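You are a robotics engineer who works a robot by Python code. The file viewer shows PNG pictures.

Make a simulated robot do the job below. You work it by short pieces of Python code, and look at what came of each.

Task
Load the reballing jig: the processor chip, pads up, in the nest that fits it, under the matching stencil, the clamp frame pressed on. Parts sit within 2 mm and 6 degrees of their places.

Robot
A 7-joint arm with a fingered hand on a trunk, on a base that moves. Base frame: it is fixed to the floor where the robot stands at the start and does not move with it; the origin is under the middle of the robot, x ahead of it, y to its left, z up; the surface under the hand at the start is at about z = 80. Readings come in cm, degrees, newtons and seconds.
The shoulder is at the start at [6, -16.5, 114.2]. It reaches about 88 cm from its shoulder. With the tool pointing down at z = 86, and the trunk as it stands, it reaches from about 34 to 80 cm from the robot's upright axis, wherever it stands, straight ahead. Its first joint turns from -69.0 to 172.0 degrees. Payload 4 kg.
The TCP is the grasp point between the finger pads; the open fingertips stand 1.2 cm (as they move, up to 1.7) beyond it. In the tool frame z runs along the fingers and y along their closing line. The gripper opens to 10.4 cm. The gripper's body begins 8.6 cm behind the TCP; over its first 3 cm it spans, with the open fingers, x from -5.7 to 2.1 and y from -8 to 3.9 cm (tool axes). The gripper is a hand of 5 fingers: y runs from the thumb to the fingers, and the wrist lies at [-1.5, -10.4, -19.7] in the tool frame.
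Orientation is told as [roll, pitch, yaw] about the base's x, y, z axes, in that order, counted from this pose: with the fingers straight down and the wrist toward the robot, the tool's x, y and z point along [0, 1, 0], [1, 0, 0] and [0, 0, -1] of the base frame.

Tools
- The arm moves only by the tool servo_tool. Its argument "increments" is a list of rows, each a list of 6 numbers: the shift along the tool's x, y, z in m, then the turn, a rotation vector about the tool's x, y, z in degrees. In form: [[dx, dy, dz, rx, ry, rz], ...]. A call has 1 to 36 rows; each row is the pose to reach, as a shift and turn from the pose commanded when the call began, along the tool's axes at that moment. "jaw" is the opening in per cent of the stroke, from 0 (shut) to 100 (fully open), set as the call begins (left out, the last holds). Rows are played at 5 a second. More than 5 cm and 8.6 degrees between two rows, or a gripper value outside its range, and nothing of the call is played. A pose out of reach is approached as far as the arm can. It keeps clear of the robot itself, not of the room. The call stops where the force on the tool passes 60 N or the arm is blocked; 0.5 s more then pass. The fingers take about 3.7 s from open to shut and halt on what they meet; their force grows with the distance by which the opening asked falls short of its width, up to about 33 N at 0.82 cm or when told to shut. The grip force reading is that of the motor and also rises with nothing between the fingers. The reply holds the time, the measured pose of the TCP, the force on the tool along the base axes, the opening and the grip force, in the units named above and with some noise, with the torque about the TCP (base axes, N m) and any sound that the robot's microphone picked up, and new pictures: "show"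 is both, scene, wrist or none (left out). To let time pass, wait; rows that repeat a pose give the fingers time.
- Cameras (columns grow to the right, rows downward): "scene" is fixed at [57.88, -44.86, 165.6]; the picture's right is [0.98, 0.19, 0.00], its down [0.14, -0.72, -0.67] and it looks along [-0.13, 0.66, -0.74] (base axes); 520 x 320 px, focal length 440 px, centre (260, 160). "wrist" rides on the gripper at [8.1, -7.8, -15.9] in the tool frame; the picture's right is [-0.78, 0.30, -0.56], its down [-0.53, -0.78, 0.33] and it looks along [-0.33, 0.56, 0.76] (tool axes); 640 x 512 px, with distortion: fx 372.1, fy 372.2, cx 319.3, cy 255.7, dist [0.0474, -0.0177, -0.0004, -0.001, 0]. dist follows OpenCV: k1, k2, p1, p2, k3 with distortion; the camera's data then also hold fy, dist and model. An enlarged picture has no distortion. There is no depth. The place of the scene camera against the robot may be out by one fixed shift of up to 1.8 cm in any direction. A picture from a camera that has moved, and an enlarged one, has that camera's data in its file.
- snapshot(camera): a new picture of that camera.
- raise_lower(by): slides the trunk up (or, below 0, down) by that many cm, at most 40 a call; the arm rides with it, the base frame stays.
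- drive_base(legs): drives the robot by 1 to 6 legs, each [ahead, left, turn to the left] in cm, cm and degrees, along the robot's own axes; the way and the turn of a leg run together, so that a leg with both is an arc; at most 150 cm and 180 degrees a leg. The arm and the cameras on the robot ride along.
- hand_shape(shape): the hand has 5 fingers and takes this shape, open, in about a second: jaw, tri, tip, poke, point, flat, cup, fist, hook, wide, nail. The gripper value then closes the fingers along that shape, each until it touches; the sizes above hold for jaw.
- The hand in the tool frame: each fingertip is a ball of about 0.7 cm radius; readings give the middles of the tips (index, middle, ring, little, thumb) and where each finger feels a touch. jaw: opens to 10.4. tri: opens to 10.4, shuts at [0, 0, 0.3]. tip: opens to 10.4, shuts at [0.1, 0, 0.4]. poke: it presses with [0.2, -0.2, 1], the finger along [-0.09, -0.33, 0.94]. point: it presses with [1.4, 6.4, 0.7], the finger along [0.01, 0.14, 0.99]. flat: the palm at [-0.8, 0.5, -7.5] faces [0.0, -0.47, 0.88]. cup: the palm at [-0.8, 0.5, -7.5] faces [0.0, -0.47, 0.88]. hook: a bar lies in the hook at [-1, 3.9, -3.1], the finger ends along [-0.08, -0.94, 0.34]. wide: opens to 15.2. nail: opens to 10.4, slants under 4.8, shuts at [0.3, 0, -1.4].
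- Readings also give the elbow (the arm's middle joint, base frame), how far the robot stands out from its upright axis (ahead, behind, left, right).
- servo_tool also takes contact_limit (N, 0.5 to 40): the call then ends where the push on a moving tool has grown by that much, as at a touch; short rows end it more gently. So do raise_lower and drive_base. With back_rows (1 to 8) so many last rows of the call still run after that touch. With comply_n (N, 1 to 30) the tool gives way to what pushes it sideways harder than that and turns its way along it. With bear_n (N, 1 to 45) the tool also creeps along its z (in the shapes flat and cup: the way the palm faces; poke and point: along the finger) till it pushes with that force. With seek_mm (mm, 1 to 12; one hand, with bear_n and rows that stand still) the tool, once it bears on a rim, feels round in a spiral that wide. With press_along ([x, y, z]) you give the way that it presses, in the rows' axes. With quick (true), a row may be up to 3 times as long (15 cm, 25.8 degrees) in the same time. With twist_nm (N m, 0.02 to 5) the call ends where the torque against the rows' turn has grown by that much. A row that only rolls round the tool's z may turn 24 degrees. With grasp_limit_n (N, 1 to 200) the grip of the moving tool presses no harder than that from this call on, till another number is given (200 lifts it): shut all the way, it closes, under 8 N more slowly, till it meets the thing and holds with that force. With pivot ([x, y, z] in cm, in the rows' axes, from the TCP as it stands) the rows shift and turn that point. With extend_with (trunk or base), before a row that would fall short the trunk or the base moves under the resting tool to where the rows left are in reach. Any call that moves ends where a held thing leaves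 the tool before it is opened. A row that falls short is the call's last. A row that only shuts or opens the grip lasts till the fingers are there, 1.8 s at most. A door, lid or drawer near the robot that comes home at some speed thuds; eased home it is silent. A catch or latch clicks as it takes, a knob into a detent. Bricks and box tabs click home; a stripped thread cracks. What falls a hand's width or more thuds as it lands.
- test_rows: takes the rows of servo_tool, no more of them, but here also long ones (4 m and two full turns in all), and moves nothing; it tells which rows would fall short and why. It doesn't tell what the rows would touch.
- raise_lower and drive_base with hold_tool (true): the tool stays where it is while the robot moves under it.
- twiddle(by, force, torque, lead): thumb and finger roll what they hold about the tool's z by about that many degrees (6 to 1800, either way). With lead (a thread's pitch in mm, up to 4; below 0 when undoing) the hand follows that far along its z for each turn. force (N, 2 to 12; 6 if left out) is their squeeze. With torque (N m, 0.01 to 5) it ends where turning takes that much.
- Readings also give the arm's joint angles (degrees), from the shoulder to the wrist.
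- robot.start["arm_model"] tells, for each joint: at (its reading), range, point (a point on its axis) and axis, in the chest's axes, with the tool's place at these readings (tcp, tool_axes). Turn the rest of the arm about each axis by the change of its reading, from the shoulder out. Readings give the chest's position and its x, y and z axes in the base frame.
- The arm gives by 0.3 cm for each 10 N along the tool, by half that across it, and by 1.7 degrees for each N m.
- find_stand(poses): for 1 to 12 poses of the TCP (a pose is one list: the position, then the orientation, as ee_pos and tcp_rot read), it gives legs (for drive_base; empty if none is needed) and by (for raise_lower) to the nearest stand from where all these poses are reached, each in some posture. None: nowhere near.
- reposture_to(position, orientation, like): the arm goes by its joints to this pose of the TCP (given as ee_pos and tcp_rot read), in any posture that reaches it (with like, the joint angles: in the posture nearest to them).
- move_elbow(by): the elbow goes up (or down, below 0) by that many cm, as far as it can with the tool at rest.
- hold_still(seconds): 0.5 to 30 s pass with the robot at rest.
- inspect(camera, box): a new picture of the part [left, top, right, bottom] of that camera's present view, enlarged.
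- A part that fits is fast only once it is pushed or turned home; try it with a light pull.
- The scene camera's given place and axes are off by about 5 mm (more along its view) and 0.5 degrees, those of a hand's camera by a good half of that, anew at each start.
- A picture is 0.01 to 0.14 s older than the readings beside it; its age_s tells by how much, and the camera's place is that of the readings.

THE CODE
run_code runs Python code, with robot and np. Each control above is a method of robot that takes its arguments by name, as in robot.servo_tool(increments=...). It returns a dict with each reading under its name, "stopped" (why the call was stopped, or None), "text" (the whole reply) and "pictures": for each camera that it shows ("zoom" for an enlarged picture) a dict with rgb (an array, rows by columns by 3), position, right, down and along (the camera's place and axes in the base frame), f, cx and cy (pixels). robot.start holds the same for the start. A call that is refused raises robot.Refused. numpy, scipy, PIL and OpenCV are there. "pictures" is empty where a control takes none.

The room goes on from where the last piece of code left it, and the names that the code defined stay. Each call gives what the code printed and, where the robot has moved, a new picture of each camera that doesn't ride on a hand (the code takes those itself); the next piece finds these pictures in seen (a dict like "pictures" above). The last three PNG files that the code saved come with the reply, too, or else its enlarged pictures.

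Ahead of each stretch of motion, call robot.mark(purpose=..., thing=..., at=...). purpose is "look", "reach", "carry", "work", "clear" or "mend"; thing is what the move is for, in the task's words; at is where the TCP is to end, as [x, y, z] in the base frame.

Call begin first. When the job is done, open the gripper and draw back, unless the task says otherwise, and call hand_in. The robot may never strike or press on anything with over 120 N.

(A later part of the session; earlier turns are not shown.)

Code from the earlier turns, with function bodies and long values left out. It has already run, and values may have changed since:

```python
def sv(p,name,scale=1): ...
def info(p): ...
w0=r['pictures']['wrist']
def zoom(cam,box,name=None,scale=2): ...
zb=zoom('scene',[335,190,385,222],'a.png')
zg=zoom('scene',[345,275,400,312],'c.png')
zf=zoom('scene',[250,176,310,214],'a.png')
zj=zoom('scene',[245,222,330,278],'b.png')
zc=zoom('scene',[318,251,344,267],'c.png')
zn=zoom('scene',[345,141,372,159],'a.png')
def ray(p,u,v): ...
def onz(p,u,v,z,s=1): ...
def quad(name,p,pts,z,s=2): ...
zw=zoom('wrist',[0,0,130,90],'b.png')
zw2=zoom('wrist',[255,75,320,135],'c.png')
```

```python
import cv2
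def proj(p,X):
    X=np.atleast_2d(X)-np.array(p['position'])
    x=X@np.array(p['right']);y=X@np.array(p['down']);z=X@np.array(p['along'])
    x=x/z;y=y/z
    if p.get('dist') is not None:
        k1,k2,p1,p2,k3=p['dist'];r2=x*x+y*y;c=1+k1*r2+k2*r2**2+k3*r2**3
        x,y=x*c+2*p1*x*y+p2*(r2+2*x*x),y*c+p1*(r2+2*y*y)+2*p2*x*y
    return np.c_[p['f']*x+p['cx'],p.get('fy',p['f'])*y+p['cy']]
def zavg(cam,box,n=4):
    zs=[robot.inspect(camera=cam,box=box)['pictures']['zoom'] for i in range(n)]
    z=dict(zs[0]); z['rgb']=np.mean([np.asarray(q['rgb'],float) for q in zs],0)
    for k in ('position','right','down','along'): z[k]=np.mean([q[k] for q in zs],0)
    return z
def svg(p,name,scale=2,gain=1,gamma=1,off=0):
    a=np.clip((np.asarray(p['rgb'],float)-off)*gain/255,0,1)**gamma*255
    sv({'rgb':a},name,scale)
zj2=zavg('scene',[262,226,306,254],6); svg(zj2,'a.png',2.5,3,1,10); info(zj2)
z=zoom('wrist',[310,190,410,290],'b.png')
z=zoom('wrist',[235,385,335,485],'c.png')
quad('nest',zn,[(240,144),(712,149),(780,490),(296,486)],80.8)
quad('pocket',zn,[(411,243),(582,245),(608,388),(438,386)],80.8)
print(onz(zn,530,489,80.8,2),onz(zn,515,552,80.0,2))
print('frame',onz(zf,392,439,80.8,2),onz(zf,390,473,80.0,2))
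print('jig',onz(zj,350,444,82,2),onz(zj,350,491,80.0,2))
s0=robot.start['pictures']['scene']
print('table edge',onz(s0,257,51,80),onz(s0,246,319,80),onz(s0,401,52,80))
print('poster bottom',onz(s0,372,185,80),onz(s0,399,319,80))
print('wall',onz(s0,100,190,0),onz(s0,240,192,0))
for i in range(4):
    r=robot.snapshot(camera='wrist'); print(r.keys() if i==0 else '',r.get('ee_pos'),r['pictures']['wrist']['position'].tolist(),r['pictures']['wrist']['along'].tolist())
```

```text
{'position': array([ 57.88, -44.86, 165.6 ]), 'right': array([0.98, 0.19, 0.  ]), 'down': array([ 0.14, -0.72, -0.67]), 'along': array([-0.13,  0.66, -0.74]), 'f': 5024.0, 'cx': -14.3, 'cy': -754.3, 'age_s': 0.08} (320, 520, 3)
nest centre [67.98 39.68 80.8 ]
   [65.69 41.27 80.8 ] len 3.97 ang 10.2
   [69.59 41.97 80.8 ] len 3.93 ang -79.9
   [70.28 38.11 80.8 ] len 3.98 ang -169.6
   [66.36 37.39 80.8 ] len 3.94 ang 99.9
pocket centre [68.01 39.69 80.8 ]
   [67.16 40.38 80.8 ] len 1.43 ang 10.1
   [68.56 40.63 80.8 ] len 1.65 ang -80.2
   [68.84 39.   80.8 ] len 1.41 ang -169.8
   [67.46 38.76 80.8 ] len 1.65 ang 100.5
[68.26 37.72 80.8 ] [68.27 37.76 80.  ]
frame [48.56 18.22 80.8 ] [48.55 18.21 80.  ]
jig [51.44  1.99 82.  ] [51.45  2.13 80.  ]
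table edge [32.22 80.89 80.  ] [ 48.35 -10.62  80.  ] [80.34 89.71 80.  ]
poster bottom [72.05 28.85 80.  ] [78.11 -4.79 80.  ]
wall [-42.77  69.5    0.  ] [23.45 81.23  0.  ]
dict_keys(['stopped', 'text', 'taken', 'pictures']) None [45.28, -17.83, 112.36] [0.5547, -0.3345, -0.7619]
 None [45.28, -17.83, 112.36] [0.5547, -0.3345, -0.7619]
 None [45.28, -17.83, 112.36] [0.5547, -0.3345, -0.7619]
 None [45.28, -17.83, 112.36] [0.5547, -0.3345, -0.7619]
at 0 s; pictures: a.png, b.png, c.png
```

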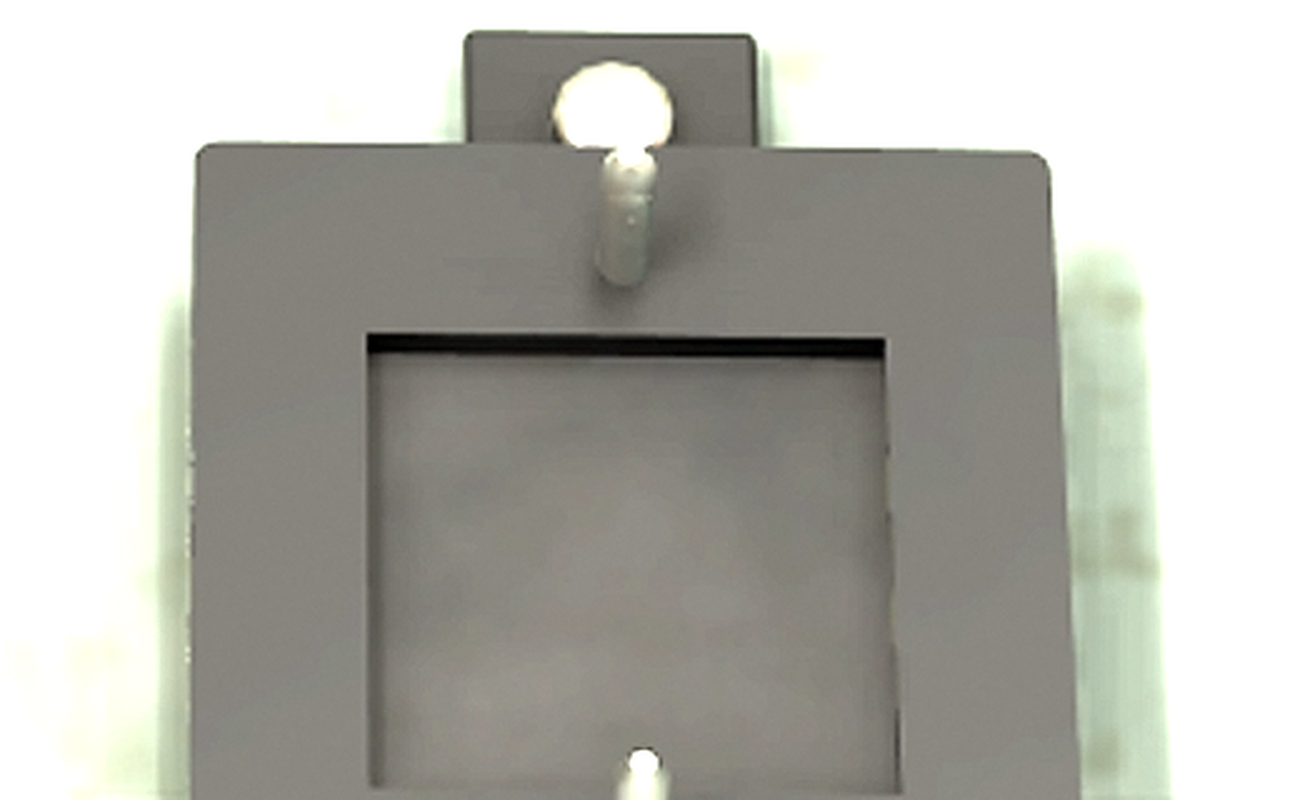

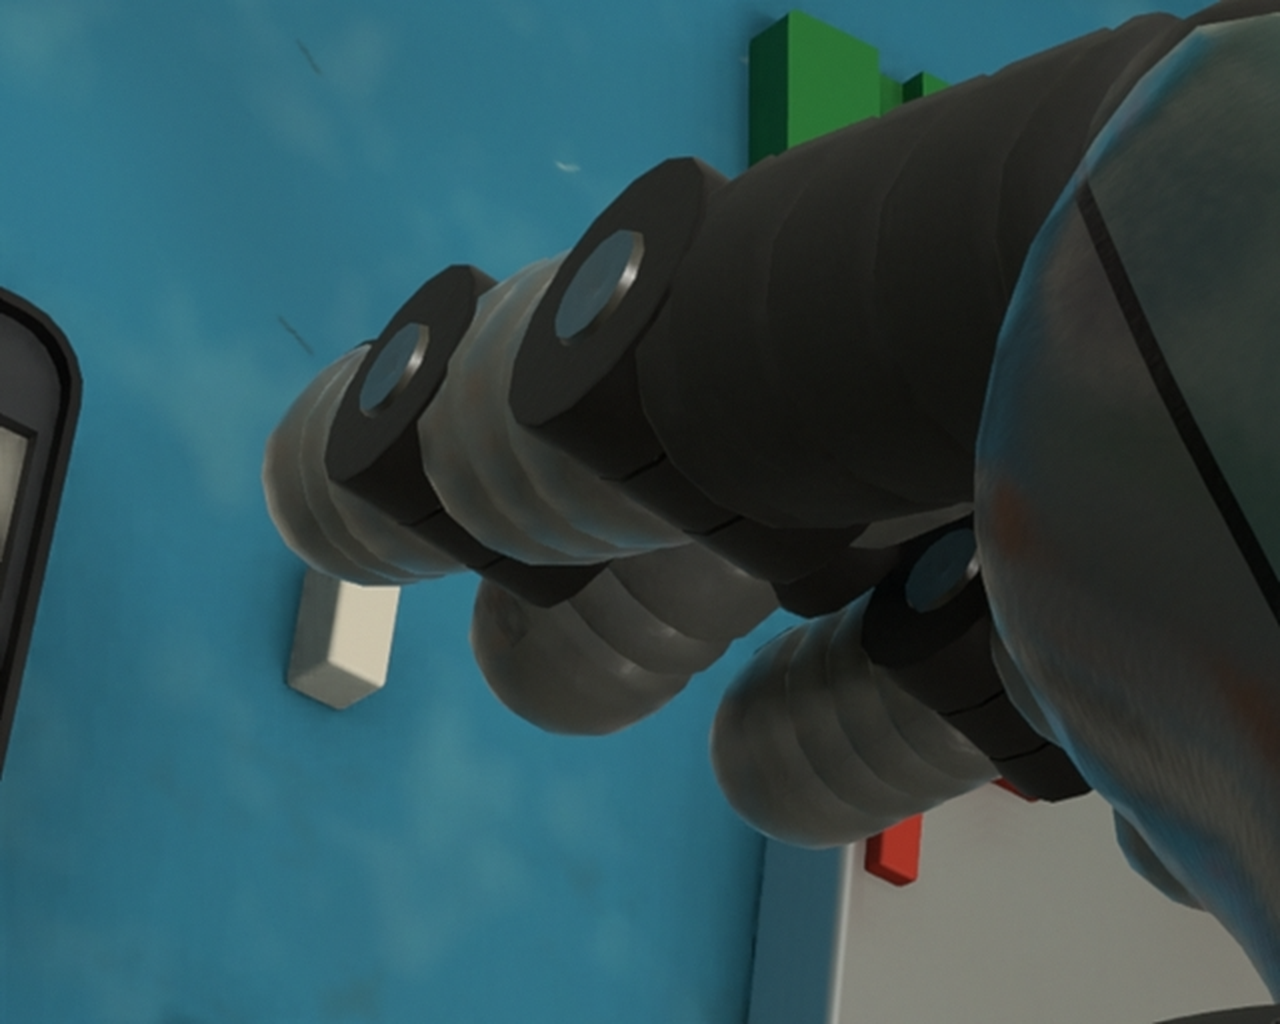

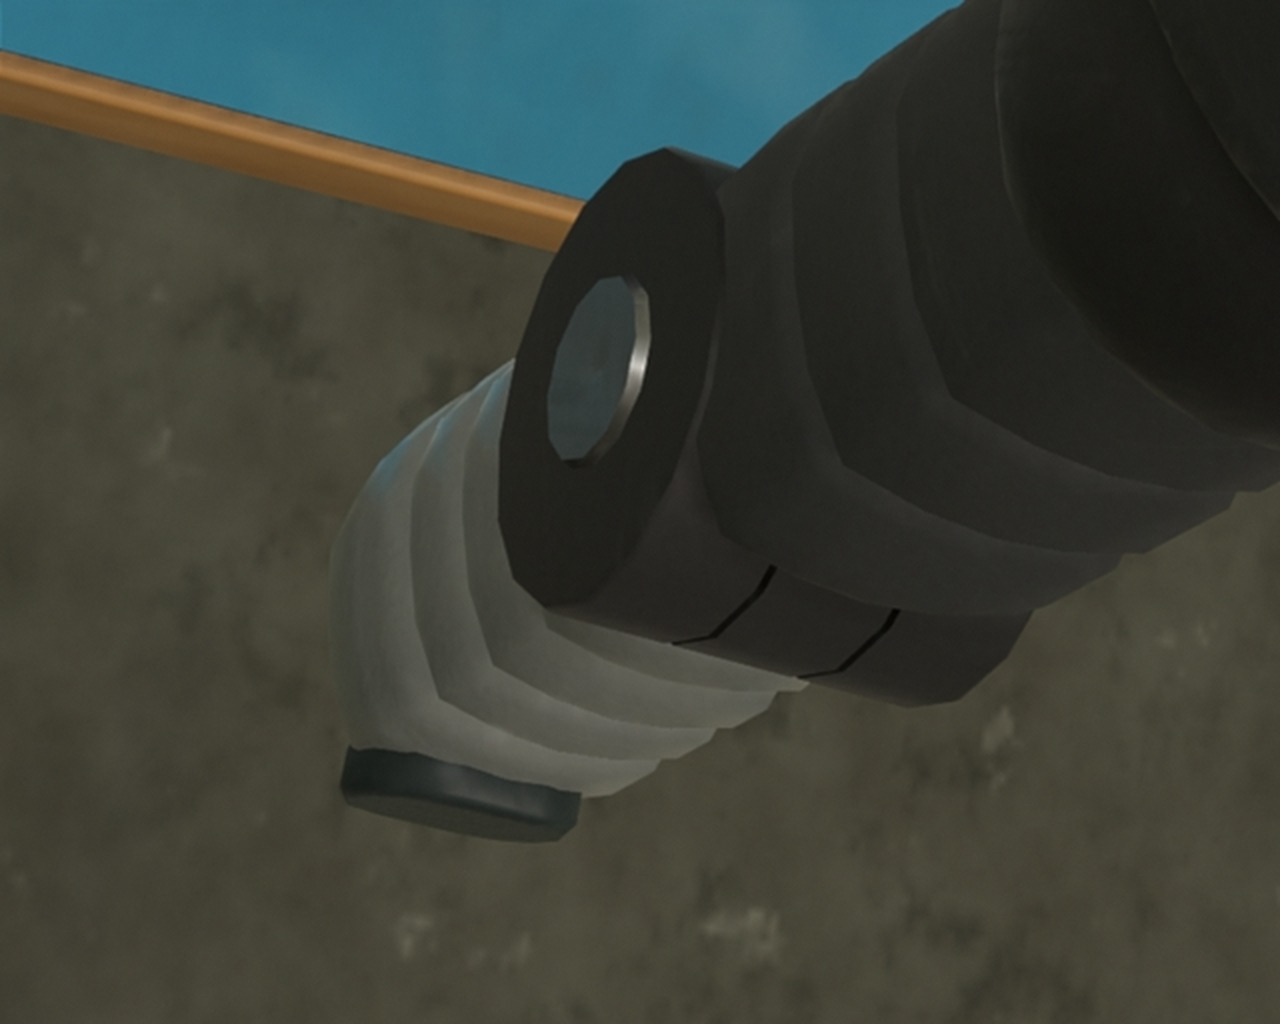

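```python
from scipy.spatial.transform import Rotation as Ro, Slerp
R0=np.array([[0,1,0],[1,0,0],[0,0,-1.]]).T
def Rof(rpy): return Ro.from_euler('xyz',rpy,degrees=True).as_matrix()@R0
def rpyof(R): return Ro.from_matrix(R@R0.T).as_euler('xyz',degrees=True)
def row(p0,Ra,p,Rb):
    return list((Ra.T@(np.array(p)-p0))/100)+list(Ro.from_matrix(Ra.T@Rb).as_rotvec(degrees=True))
last=robot.start
poses=[[68.2,39.7,88,0,0,10],[68.2,39.7,81.5,0,0,10],[68.2,39.7,88,0,0,10],[53.1,5.7,88,0,0,10],[53.1,5.7,83,0,0,10],[58,5.7,88,0,0,45],[63.8,5.5,80,0,0,83],[58,5.7,88,0,0,45],[53.1,5.7,83,0,0,10],[69,20.4,82,0,0,10],[53.1,5.7,86,0,0,10],[48.9,21.1,81.5,0,0,-6.4],[53.1,5.7,86,0,0,10]]
print(robot.find_stand(poses=poses[:12])['text'])
p0=np.array(last['ee_pos']);Ra=Rof(last['tcp_rot'])
for sh in [(0,20),(0,28),(4,26),(6,24)]:
    rows=[row(p0,Ra,np.array(q[:3])-[sh[0],sh[1],0],Rof(q[3:])) for q in poses]
    print(sh,robot.test_rows(increments=rows)['text'])
zd=zoom('scene',[340,120,430,180],'a.png'); info(zd)
```

```text
legs: [[15.0, 22.5, 0.0]]
by: 10.0
(0, 20) every row is in reach
fingertips at the last pose, as now bent (base frame): [[58.6, -12.7, 85.7], [59.0, -14.4, 85.6], [59.3, -16.0, 86.0], [59.4, -17.5, 87.9], [47.2, -15.3, 85.8]]
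(0, 28) every row is in reach
fingertips at the last pose, as now bent (base frame): [[58.6, -20.7, 85.7], [59.0, -22.4, 85.6], [59.3, -24.0, 86.0], [59.4, -25.5, 87.9], [47.2, -23.3, 85.8]]
(4, 26) every row is in reach
fingertips at the last pose, as now bent (base frame): [[54.6, -18.7, 85.7], [55.0, -20.4, 85.6], [55.3, -22.0, 86.0], [55.4, -23.5, 87.9], [43.2, -21.3, 85.8]]
(6, 24) every row is in reach
fingertips at the last pose, as now bent (base frame): [[52.6, -16.7, 85.7], [53.0, -18.4, 85.6], [53.3, -20.0, 86.0], [53.4, -21.5, 87.9], [41.2, -19.3, 85.8]]
{'position': array([ 57.88, -44.86, 165.6 ]), 'right': array([0.98, 0.19, 0.  ]), 'down': array([ 0.14, -0.72, -0.67]), 'along': array([-0.13,  0.66, -0.74]), 'f': 2344.5, 'cx': -406.7, 'cy': 213.3, 'age_s': 0.08} (320, 520, 3)
at 0 s; pictures: scene, a.png
```

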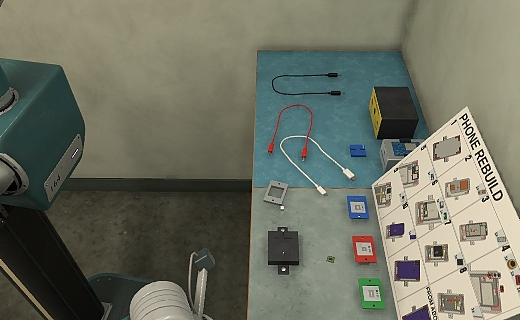

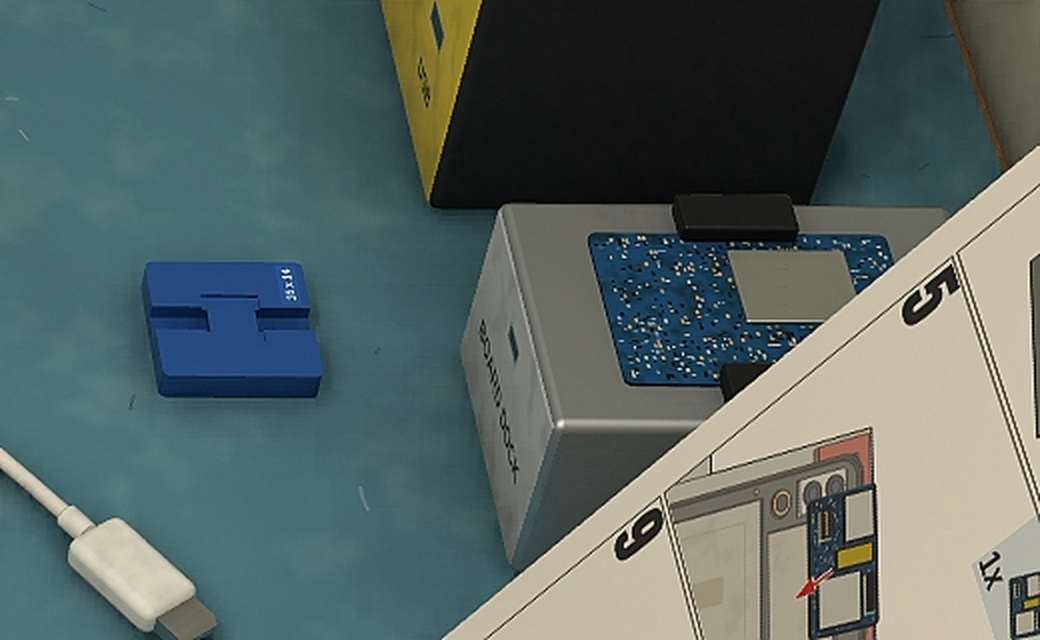

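```python
from scipy.optimize import least_squares
am=robot.start['arm_model']
def fk(q):
    R=np.eye(3);t=np.zeros(3);el=None
    for i in range(7):
        a=np.array(am['axis'][i]);a=a/np.linalg.norm(a);p=np.array(am['point'][i])
        if i==3: el=R@p+t
        Ri=Ro.from_rotvec(a*np.radians(q[i]-am['at'][i])).as_matrix()
        t=t+R@(p-Ri@p);R=R@Ri
    return R@np.array(am['tcp'])+t,R@np.array(am['tool_axes']).T,el
rg=np.array(am['range']);mid=rg.mean(1);hw=(rg[:,1]-rg[:,0])/2
def ik(p,R,q0):
    def f(q):
        a,b,_=fk(q); return np.r_[a-p,Ro.from_matrix(b.T@R).as_rotvec(degrees=True),0.003*(q-q0),0.3*((q-mid)/hw)**4]
    s=least_squares(f,q0,bounds=(rg[:,0],rg[:,1])); return s.x,np.abs(s.fun[:6]).max()
for sh in [(4,24,0),(8,24,0),(8,24,8)]:
    q=np.array(am['at']);print(sh)
    for P in [poses[i] for i in (1,4,5,6,9,11)]:
        ch=np.array([0.25+sh[0],-0.46+sh[1],114.29+sh[2]])
        q,e=ik(np.array(P[:3])-ch,Rof(P[3:]),q); print('  ',P,q.round(0),round(e,2),(fk(q)[2]+ch).round(0))
ref={}
for k,b in dict(nest=[335,135,383,165],jig=[245,222,330,278],chip=[310,246,352,272],st=[332,191,384,223],frame=[250,176,306,212]).items():
    ref[k]=zavg('scene',b,3)
print('dock',onz(zd,460,349,80,2),onz(zd,512,568,80,2),onz(zd,560,424,85,2))
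print('poster top corner ray',[onz(s0,467,107,z) for z in (95,100,105,110)])
```

```text
(4, 24, 0)
   [68.2, 39.7, 81.5, 0, 0, 10] [ 62.  -1. -68.  65.  27. -72.  52.] 0.0 [40. 10. 99.]
   [53.1, 5.7, 83, 0, 0, 10] [ 49.  64. -65. 122.  41. -63.  52.] 0.0 [ 23. -23. 105.]
   [58, 5.7, 88, 0, 0, 45] [ 55.  60. -57. 105.  79. -59.  -7.] 0.0 [ 26. -21. 105.]
   [63.8, 5.5, 80, 0, 0, 83] [ 57.  41. -55.  67.  97. -75. -69.] 0.0 [ 33. -14. 101.]
   [69, 20.4, 82, 0, 0, 10] [ 49.  21. -48.  85.  28. -75.  33.] 0.0 [35. -3. 94.]
   [48.9, 21.1, 81.5, 0, 0, -6.4] [  40.   31.  -63.  125.   15. -101.   74.] 0.0 [30. -9. 92.]
(8, 24, 0)
   [68.2, 39.7, 81.5, 0, 0, 10] [ 59.   2. -69.  76.  24. -78.  57.] 0.0 [44.  8. 97.]
   [53.1, 5.7, 83, 0, 0, 10] [ 48.  69. -67. 130.  38. -63.  57.] 0.0 [ 25. -24. 106.]
   [58, 5.7, 88, 0, 0, 45] [ 54.  66. -59. 114.  78. -56.  -3.] 0.0 [ 27. -23. 106.]
   [63.8, 5.5, 80, 0, 0, 83] [ 53.  47. -56.  79.  99. -72. -64.] 0.0 [ 34. -17. 101.]
   [69, 20.4, 82, 0, 0, 10] [ 46.  24. -49.  95.  27. -78.  38.] 0.0 [38. -5. 93.]
   [48.9, 21.1, 81.5, 0, 0, -6.4] [  39.   33.  -67.  132.   14. -105.   78.] 0.01 [33. -9. 92.]
(8, 24, 8)
   [68.2, 39.7, 81.5, 0, 0, 10] [ 52.   0. -70.  68.  18. -69.  56.] 0.0 [ 41.   9. 102.]
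   [53.1, 5.7, 83, 0, 0, 10] [ 38.  65. -69. 122.  26. -56.  59.] 0.0 [ 24. -23. 110.]
   [58, 5.7, 88, 0, 0, 45] [ 46.  64. -62. 109.  72. -47.  -5.] 0.0 [ 27. -22. 112.]
   [63.8, 5.5, 80, 0, 0, 83] [ 47.  43. -56.  70.  96. -67. -73.] 0.0 [ 34. -14. 105.]
   [69, 20.4, 82, 0, 0, 10] [ 34.  18. -41.  88.  17. -71.  30.] 0.0 [34. -2. 96.]
   [48.9, 21.1, 81.5, 0, 0, -6.4] [  5.  18. -42. 123. -12. -91.  49.] 0.0 [18. -2. 90.]
dock [73.71 40.51 80.  ] [75.03 33.4  80.  ] [75.1  33.53 85.  ]
poster top corner ray [array([91.76, 45.26, 95.  ]), array([ 89.36,  38.87, 100.  ]), array([ 86.96,  32.49, 105.  ]), array([ 84.56,  26.11, 110.  ])]
at 0 s; pictures: 048_zoom.png, 049_zoom.png, 050_zoom.png
```

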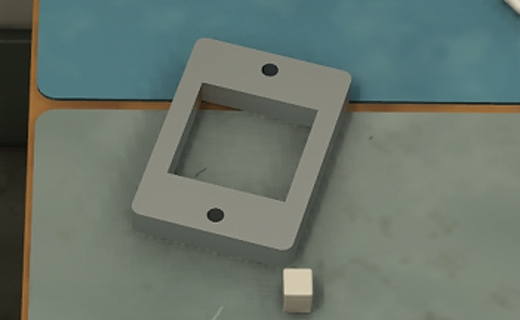

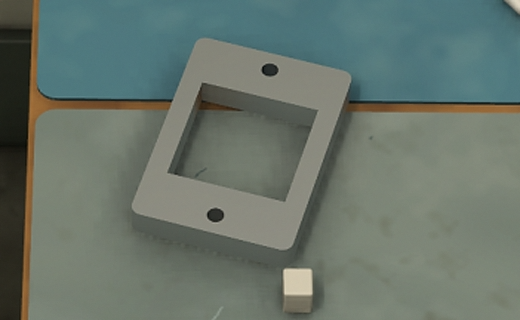

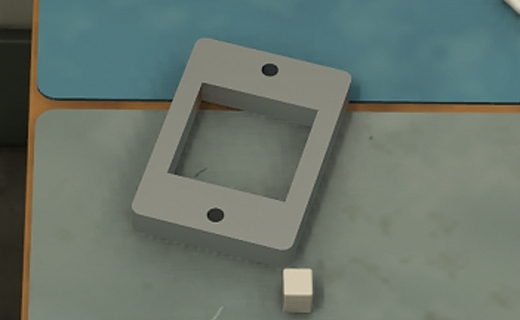

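```python
robot.mark(purpose='reach',thing='the nest that fits the chip (blue, 16 x 14)',at=[57,-1.7,96.4])
last=robot.drive_base(legs=[[4,24,0]]); print(last['text'])
w1=robot.snapshot(camera='wrist')['pictures']['wrist']; sv(w1,'a.png',1.5); info(w1)
```

```text
time_s: 2.2
ee_pos: [56.82, -1.48, 96.38]
tcp_rot: [0.0, 0.1, 0.1]
contact_force: [0.0, -0.1, -0.4]
torque: [-0.06, -0.01, -0.01]
gripper_width: 10.36
grasp_force: 0.1
shape: jaw
fingertips: [[0.63, 5.8, 0.31], [-1.07, 5.9, 0.42], [-2.76, 5.8, 0.05], [-4.39, 5.71, -1.94], [-0.03, -5.94, 0.27]]
joint angles: [48.0, 62.3, -34.6, 117.3, 55.7, -84.8, 40.0]
elbow: [23.58, -22.3, 104.18]
trunk travel left (down, up): [-63.7, 27.3]
robot x, y, heading: [3.93, 24.16, 0.2]
stands out: [60.6, 24.0, 24.0, 54.4]
chest position: [4.34, 23.73, 114.29]
chest axes: [[1.0, 0.0023, -0.0021], [-0.0023, 1.0, 0.003], [0.0021, -0.003, 1.0]]
{'position': array([ 49.24,   6.38, 112.36]), 'right': array([ 0.3 , -0.78,  0.56]), 'down': array([-0.78, -0.54, -0.33]), 'along': array([ 0.56, -0.33, -0.76]), 'f': 372.1, 'cx': 319.3, 'cy': 255.7, 'fy': 372.2, 'dist': array([ 0.05, -0.02, -0.  , -0.  ,  0.  ]), 'model': 'radial', 'age_s': 0.07} (512, 640, 3)
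at 2 s; pictures: scene, a.png
```

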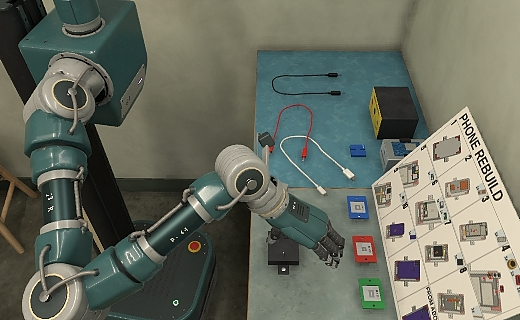

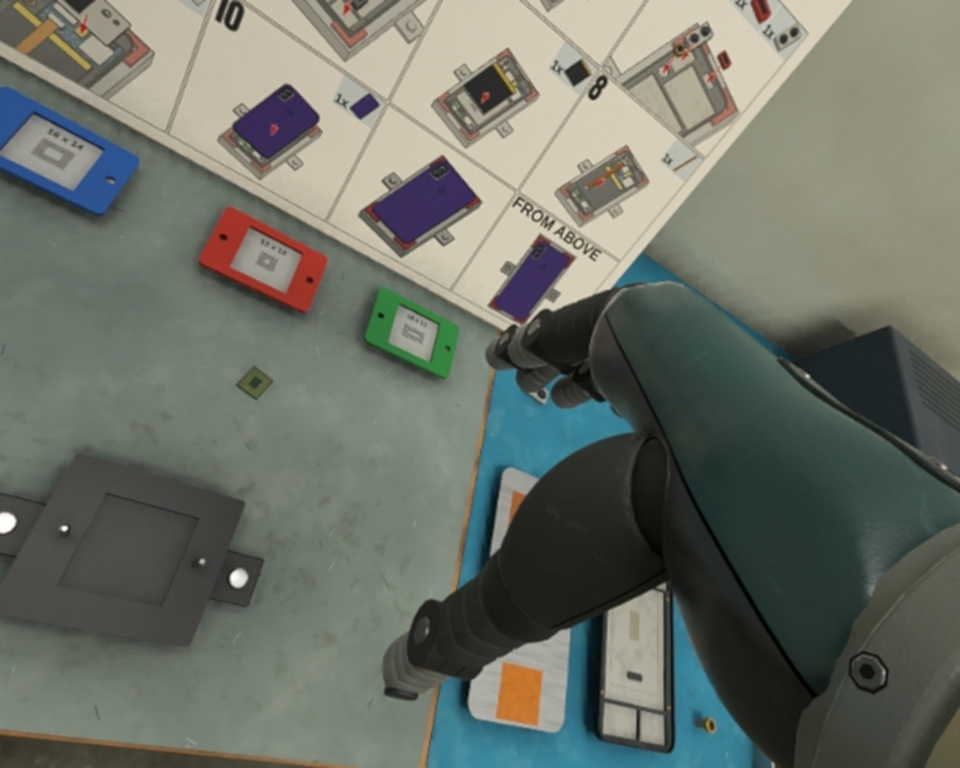

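```python
v1={}
v1['jig']=zavg('wrist',[0,292,180,436],3); svg(v1['jig'],'a.png',2,2,1,10)
v1['chip']=zavg('wrist',[140,232,200,280],2); sv(v1['chip'],'b.png',2)
v1['st']=zavg('wrist',[0,52,120,148],2); sv(v1['st'],'c.png',2)
v1['red']=zavg('wrist',[120,130,230,218],1)
v1['green']=zavg('wrist',[225,182,325,262],1)
st1=last
print(last['ee_pos'],last['tcp_rot'])
for p,s in ((w0,robot.start),(w1,last)):
    R=Rof(s['tcp_rot']);print(R.T@(p['position']-s['ee_pos']),[(R.T@p[k]).round(4).tolist() for k in('right','down','along')])
```

```text
[56.82, -1.48, 96.38] [0.0, 0.1, 0.1]
[  7.83  -7.72 -15.97] [[-0.7761, 0.2953, -0.557], [-0.5345, -0.7768, 0.3329], [-0.3345, 0.556, 0.7609]]
[  7.87  -7.59 -15.97] [[-0.7766, 0.2966, -0.5558], [-0.5351, -0.7762, 0.3336], [-0.3324, 0.5565, 0.7615]]
at 2 s; pictures: a.png, b.png, c.png
```

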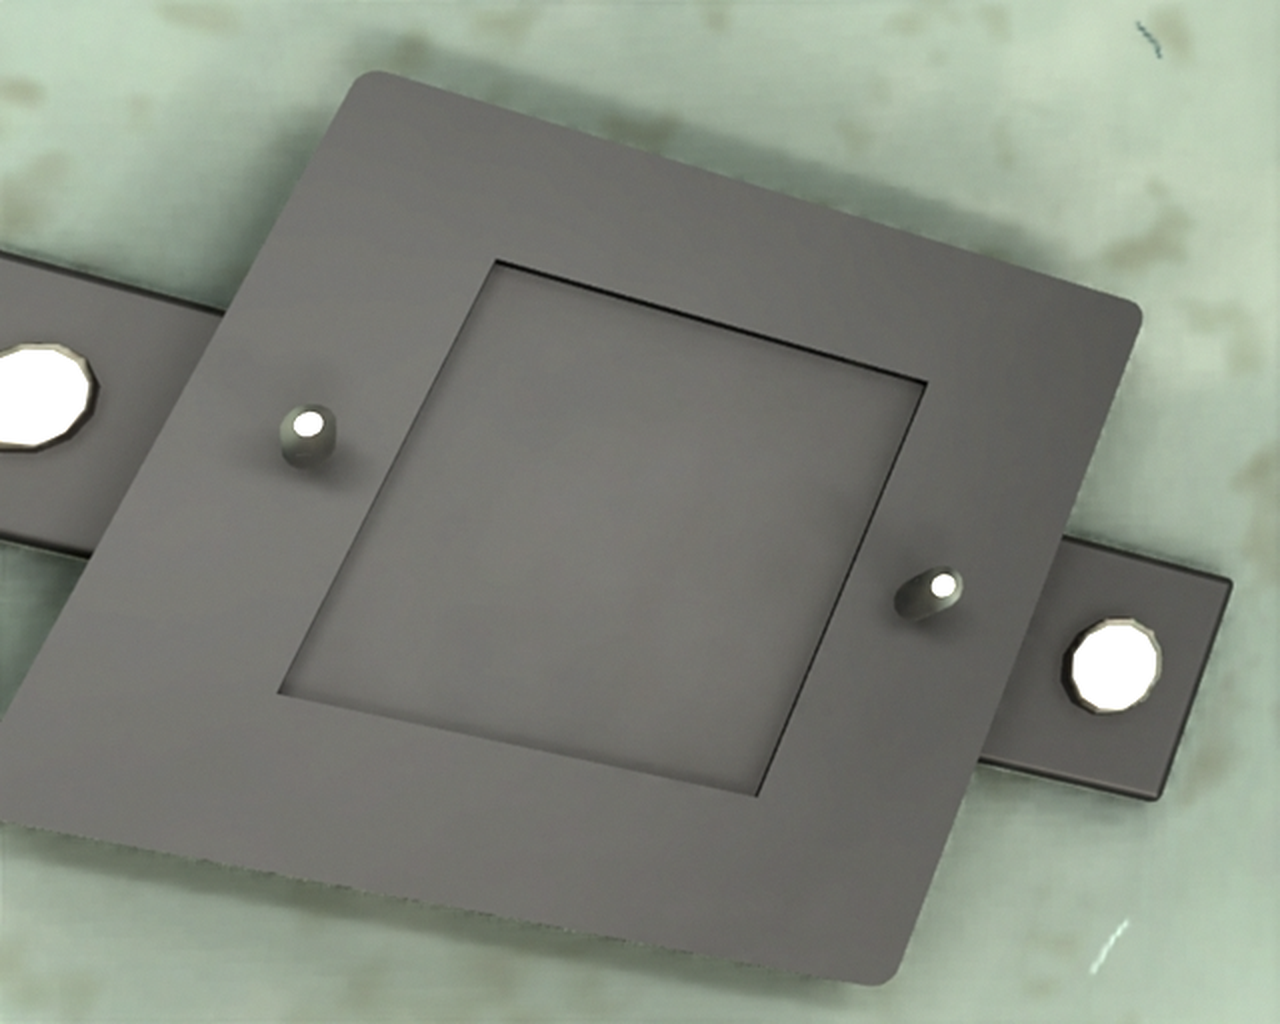

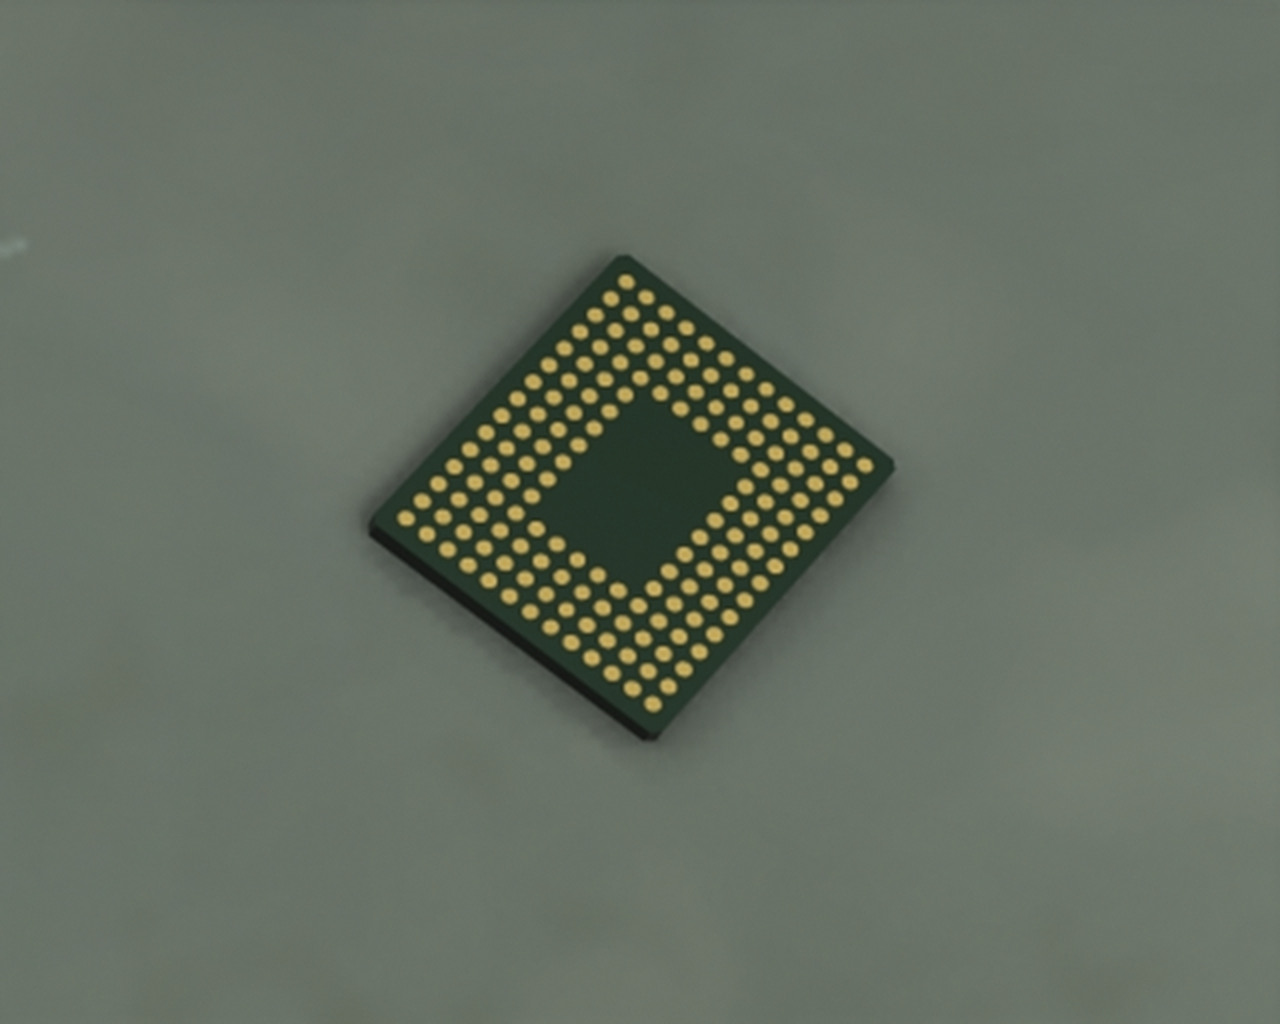

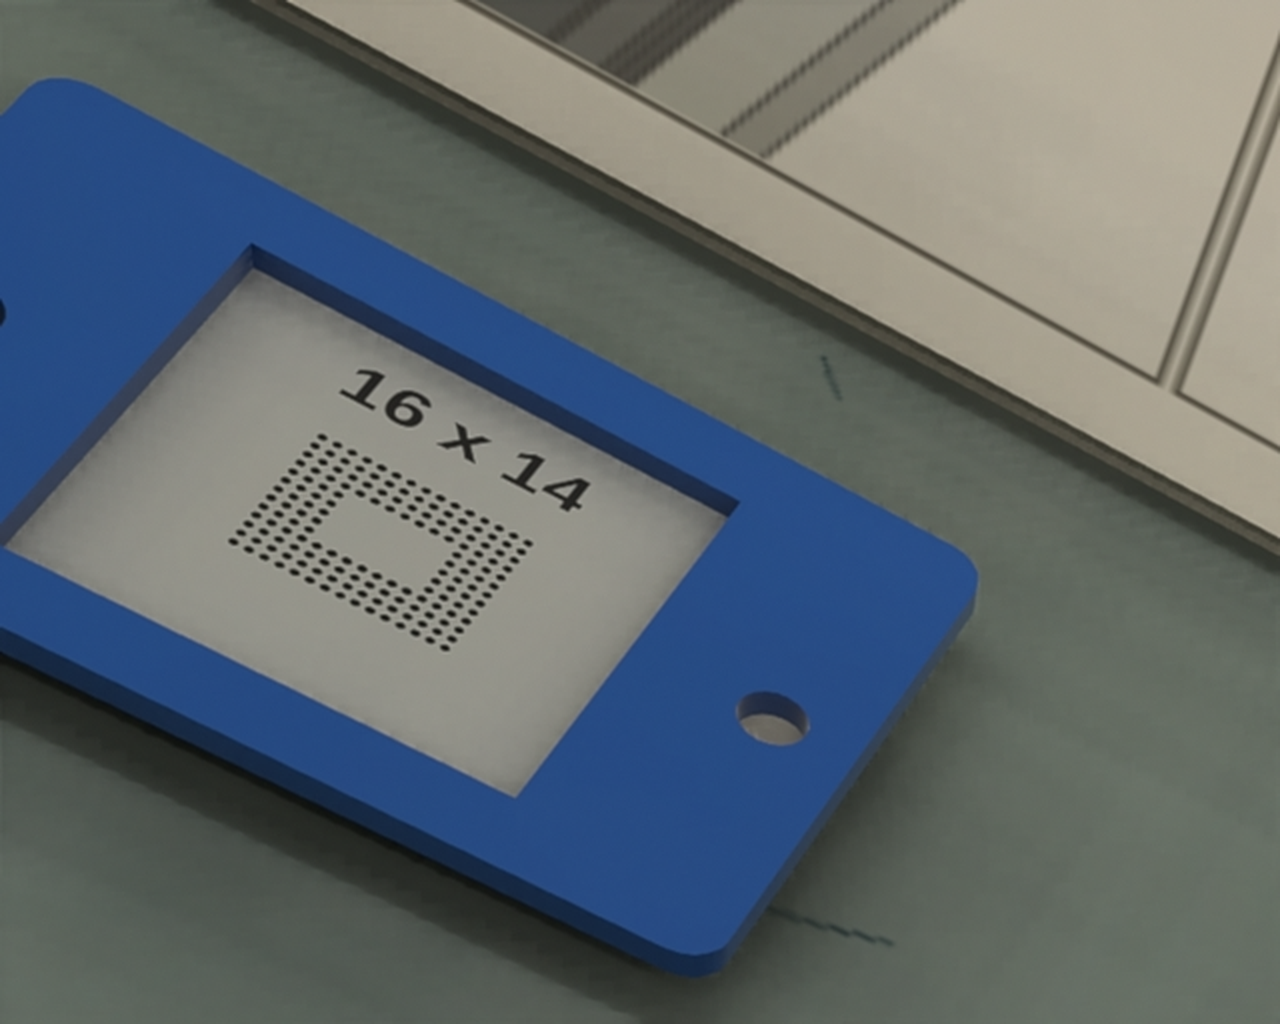

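```python
def px(pts,s=2): return (np.array(pts,float)+.5)/s-.5
def Rz(a): return Ro.from_euler('z',a,degrees=True).as_matrix()
def adj(p,dt,dr):
    q=dict(p);R=Ro.from_rotvec(dr,degrees=True).as_matrix()
    q['position']=np.array(p['position'])+dt
    for k in('right','down','along'): q[k]=R@np.array(p[k])
    return q
def sq(a,b,z): return np.array([[-a,b,z],[a,b,z],[a,-b,z],[-a,-b,z]])  # near-left, far-left, far-right, near-right
names=['sx','sy','sz','srx','sry','srz','zt','jx','jy','ja','jh','rw','ph','pd','cx','cy','ca','ch','bx','by','ba','bh','bw','bl','gx','gy','ga','gh','w0x','w0y','w0z']
x0=dict(sx=0,sy=-1,sz=1,srx=0,sry=0,srz=0,zt=80,jx=53,jy=5.7,ja=10.3,jh=1.8,rw=2.03,ph=1.8,pd=2.7,cx=63.7,cy=5.5,ca=-7,ch=.12,bx=69,by=20.4,ba=9.4,bh=1,bw=1.7,bl=1.7,gx=72.6,gy=-1.3,ga=10,gh=1,w0x=0,w0y=0,w0z=0)
def res(x,show=False):
    d=dict(zip(names,x));S=lambda p:adj(p,x[:3],x[3:6]);out=[]
    J=lambda P:P@Rz(d['ja']).T+[d['jx'],d['jy'],d['zt']+d['jh']]
    C=lambda P:P@Rz(d['ca']).T+[d['cx'],d['cy'],d['zt']+d['ch']]
    B=lambda P:P@Rz(d['ba']).T+[d['bx'],d['by'],d['zt']+d['bh']]
    G=lambda P:P@Rz(d['ga']).T+[d['gx'],d['gy'],d['zt']+d['gh']]
    pins=np.array([[0,d['pd'],d['ph']],[0,-d['pd'],d['ph']]]);holes=pins*[1,1,0]
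    ob=[(S(zj),J(sq(d['rw'],d['rw'],0)),[(366,179),(575,181),(580,363),(368,361)]),
        (v1['jig'],J(sq(d['rw'],d['rw'],0)),[(276,693),(495,259),(929,381),(759,798)]),
        (S(zj),J(pins),[(471,106),(477,350)]),(v1['jig'],J(pins),[(308,423),(943,585)]),
        (S(zc),C(sq(.7,.6,0)),[(429,220),(629,276),(594,427),(390,370)]),
        (v1['chip'],C(sq(.7,.6,0)),[(406,518),(626,281),(865,465),(653,704)]),
        (S(zb),B(holes),[(452,155),(505,520)]),(v1['st'],B(holes[1:]),[(772,718)]),
        (S(zb),B(sq(d['bw'],d['bl'],0)),[(321,218),(604,224),(640,453),(351,447)]),
        (v1['st'],B(sq(d['bw'],d['bl'],0)[1:]),[(251,243),(740,502),(516,798)]),
        (S(zg),G(holes),[(471,102),(540,528)]),(adj(zw,x[-3:],[0,0,0]),G(holes),[(313,166),(983,555)]),
        (S(zg),G(sq(d['bw'],d['bl'],0)),[(343,177),(625,180),(668,449),(383,445)]),
        (adj(zw,x[-3:],[0,0,0]),G(sq(d['bw'],d['bl'],0)),[(345,356),(541,136),(948,380),(778,602)])]
    for p,X,u in ob:
        e=(proj(p,X)-px(u)).ravel(); out+=list(e/0.7)
        if show: print(e.round(1))
    out+=list(x[:3]/1.2)+list(x[3:6]/.5)+list(x[-3:]/.1)+[(d['ch']-.12)/.02,(d['jh']-1.8)/.1,(d['pd']-2.7)/.05]
    return np.array(out)
s=least_squares(res,[x0[n] for n in names]);res(s.x,True)
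sd=np.sqrt(np.diag(np.linalg.inv(s.jac.T@s.jac)))
M=dict(zip(names,s.x));print({n:(round(float(a),3),round(float(b),3)) for n,a,b in zip(names,s.x,sd)})
sadj=s.x[:6].copy();S=lambda p:adj(p,sadj[:3],sadj[3:])
quad('nest',S(zn),[(240,144),(712,149),(780,490),(296,486)],M['zt']+.8)
quad('pocket',S(zn),[(411,243),(582,245),(608,388),(438,386)],M['zt']+.8)
quad('frame holes',S(zf),[(505,132),(402,407)],M['zt']+.8)
```

```text
[ 0.4 -0.2 -0.7 -0.   0.2  0.2 -0.2 -0.1]
[-0.3  0.6 -0.1 -0.3 -0.3  0.3 -0.6 -0.3]
[0.6 0.4 0.2 0. ]
[ 0.6  0.2  0.5 -0.3]
[ 0.1  0.5  0.1  0.8 -0.8 -0.5  0.4 -0.8]
[ 0.3  0.  -0.2  0.3 -0.3 -0.2  0.3 -0.2]
[ 0.2  0.1  0.3 -0.2]
[0.3 0.1]
[ 0.2 -0.  -0.6  0.  -0.3  0.1  0.3 -0.2]
[-0.   0.2  0.   0.2 -0.2 -0.3]
[-0.3 -0.1  0.   0.4]
[ 0.3  0.2 -0.1  0.7]
[-0.7 -0.1 -0.4  0.2  1.8 -0.1 -0.6 -0.1]
[-0.5 -0.5  0.2  0.2 -0.3 -0.1  0.3 -0.5]
{'sx': (0.544, 0.339), 'sy': (-0.478, 0.221), 'sz': (0.416, 0.258), 'srx': (-0.008, 0.15), 'sry': (0.373, 0.197), 'srz': (0.037, 0.097), 'zt': (79.949, 0.079), 'jx': (53.008, 0.012), 'jy': (5.959, 0.005), 'ja': (10.107, 0.093), 'jh': (1.932, 0.045), 'rw': (2.019, 0.007), 'ph': (1.56, 0.037), 'pd': (2.679, 0.008), 'cx': (63.644, 0.034), 'cy': (5.661, 0.003), 'ca': (-7.385, 0.157), 'ch': (0.115, 0.02), 'bx': (68.721, 0.053), 'by': (20.273, 0.037), 'ba': (9.278, 0.114), 'bh': (1.203, 0.049), 'bw': (1.684, 0.006), 'bl': (1.682, 0.005), 'gx': (72.447, 0.062), 'gy': (-1.23, 0.06), 'ga': (10.108, 0.103), 'gh': (1.257, 0.116), 'w0x': (-0.043, 0.053), 'w0y': (0.244, 0.063), 'w0z': (0.054, 0.087)}
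nest centre [67.96 39.59 80.75]
   [65.66 41.2  80.75] len 3.98 ang 9.9
   [69.58 41.88 80.75] len 3.95 ang -79.9
   [70.27 37.99 80.75] len 3.99 ang -169.9
   [66.34 37.29 80.75] len 3.97 ang 99.9
pocket centre [67.99 39.6  80.75]
   [67.13 40.29 80.75] len 1.43 ang 9.8
   [68.55 40.53 80.75] len 1.66 ang -80.2
   [68.83 38.9  80.75] len 1.41 ang -170.2
   [67.44 38.66 80.75] len 1.66 ang 100.5
frame holes centre [48.8  21.36 80.75]
   [49.11 24.02 80.75] len 5.36 ang -96.6
   [48.49 18.7  80.75] len 5.36 ang 83.4
at 2 s; pictures: none, as the robot has not moved
```

```python
from scipy.interpolate import BSpline
cmd=[np.array(last['ee_pos'],float),Rof(last['tcp_rot'])]
log=[]
def brief(r):
    for l in r['text'].split('\n'):
        if not l.startswith(('trunk','robot x','stands','chest','elbow')): print(l)
def path(pts,n):
    pts=np.array(pts,float);k=min(2,len(pts)-1)
    t=np.r_[[0]*k,np.linspace(0,1,len(pts)-k+1),[1]*k]
    c=BSpline(t,pts,k)(np.linspace(0,1,400));L=np.r_[0,np.cumsum(np.linalg.norm(np.diff(c,axis=0),axis=1))]
    u=np.arange(1,n+1)/n;s=(1-np.cos(np.pi*u))/2
    return np.array([np.interp(s*L[-1],L,c[:,i]) for i in range(3)]).T,s
def go(p,rpy=None,via=(),n=8,hold=0,turn=(0,1),quiet=False,**kw):
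    global last
    Rb=cmd[1] if rpy is None else (Rof(rpy) if np.ndim(rpy)==1 else rpy)
    P,s=path([cmd[0],*via,p],n)
    rv=Ro.from_matrix(cmd[1].T@Rb).as_rotvec(degrees=True)
    s=np.clip((s-turn[0])/(turn[1]-turn[0]),0,1)
    rows=[[float(v) for v in np.r_[cmd[1].T@(q-cmd[0])/100,rv*a]] for q,a in zip(P,s)]
    rows+=[rows[-1]]*hold
    last=robot.servo_tool(increments=rows,**kw)
    if last['stopped'] or 'bear_n' in kw or 'comply_n' in kw: cmd[0]=np.array(last['ee_pos'],float);cmd[1]=Rof(last['tcp_rot'])
    else: cmd[0]=np.array(p,float);cmd[1]=Rb
    log.append((cmd[0].copy(),rpyof(cmd[1]),last))
    if not quiet: print('cmd',cmd[0],rpyof(cmd[1]),'stopped',last['stopped']);brief(last)
    return last
def zat(cam,X,half,name=None,n=1,p=None,scale=2):
    if p is None: p=robot.snapshot(camera=cam)['pictures'][cam]
    if cam=='scene': p=S(p)
    u,v=proj(p,X)[0];H,W=p['rgb'].shape[:2];hh=half*H/W
    u=np.clip(u,half,W-half);v=np.clip(v,hh,H-hh)
    z=zavg(cam,[int(u-half),int(v-hh),int(u+half),int(v+hh)],n)
    if name: sv(z,name,scale)
    return z
robot.mark(purpose='reach',thing='the nest that fits the chip (blue, 16 x 14)',at=[67.97,39.6,87.5])
last=robot.hand_shape(shape='tri');brief(last)
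go([67.97,39.6,87.5],[0,0,10],via=[[63,33,96]],n=14,jaw=54,show='wrist')
w2=last['pictures']['wrist'];sv(w2,'a.png',1.5);st2=last
v2=zat('wrist',[68,39.6,80.8],60,'b.png',p=w2)
s2=zat('scene',[68,39.6,85],43,'c.png')
```

```text
time_s: 3.1
ee_pos: [56.81, -1.52, 96.38]
tcp_rot: [0.0, 0.1, 0.1]
contact_force: [0.1, -0.3, -0.5]
torque: [0.0, -0.02, -0.02]
gripper_width: 10.2
grasp_force: 0.0
shape: tri
fingertips: [[0.86, 5.8, 0.3], [-0.85, 5.92, 0.41], [-2.49, -0.61, -5.27], [-3.62, -0.92, -5.63], [-0.03, -5.94, 0.27]]
joint angles: [47.9, 62.3, -34.6, 117.3, 55.7, -84.8, 40.0]
cmd [67.97 39.6  87.5 ] [ 0.  0. 10.] stopped None
time_s: 7.0
ee_pos: [68.03, 39.59, 87.66]
tcp_rot: [0.0, -0.2, 10.0]
contact_force: [0.1, -1.1, 0.4]
torque: [0.01, 0.02, 0.02]
gripper_width: 5.47
grasp_force: 0.0
shape: tri
fingertips: [[0.87, 3.54, 0.4], [-0.95, 3.48, 0.42], [-2.51, -0.65, -5.49], [-3.58, -0.78, -6.07], [-0.03, -3.43, 0.28]]
joint angles: [64.6, -0.5, -63.1, 71.3, 27.4, -80.5, 49.9]
joints allow a turn about the tool's z of: [60.0, -90.0]
at 7 s; pictures: scene, a.png, b.png, c.png
```

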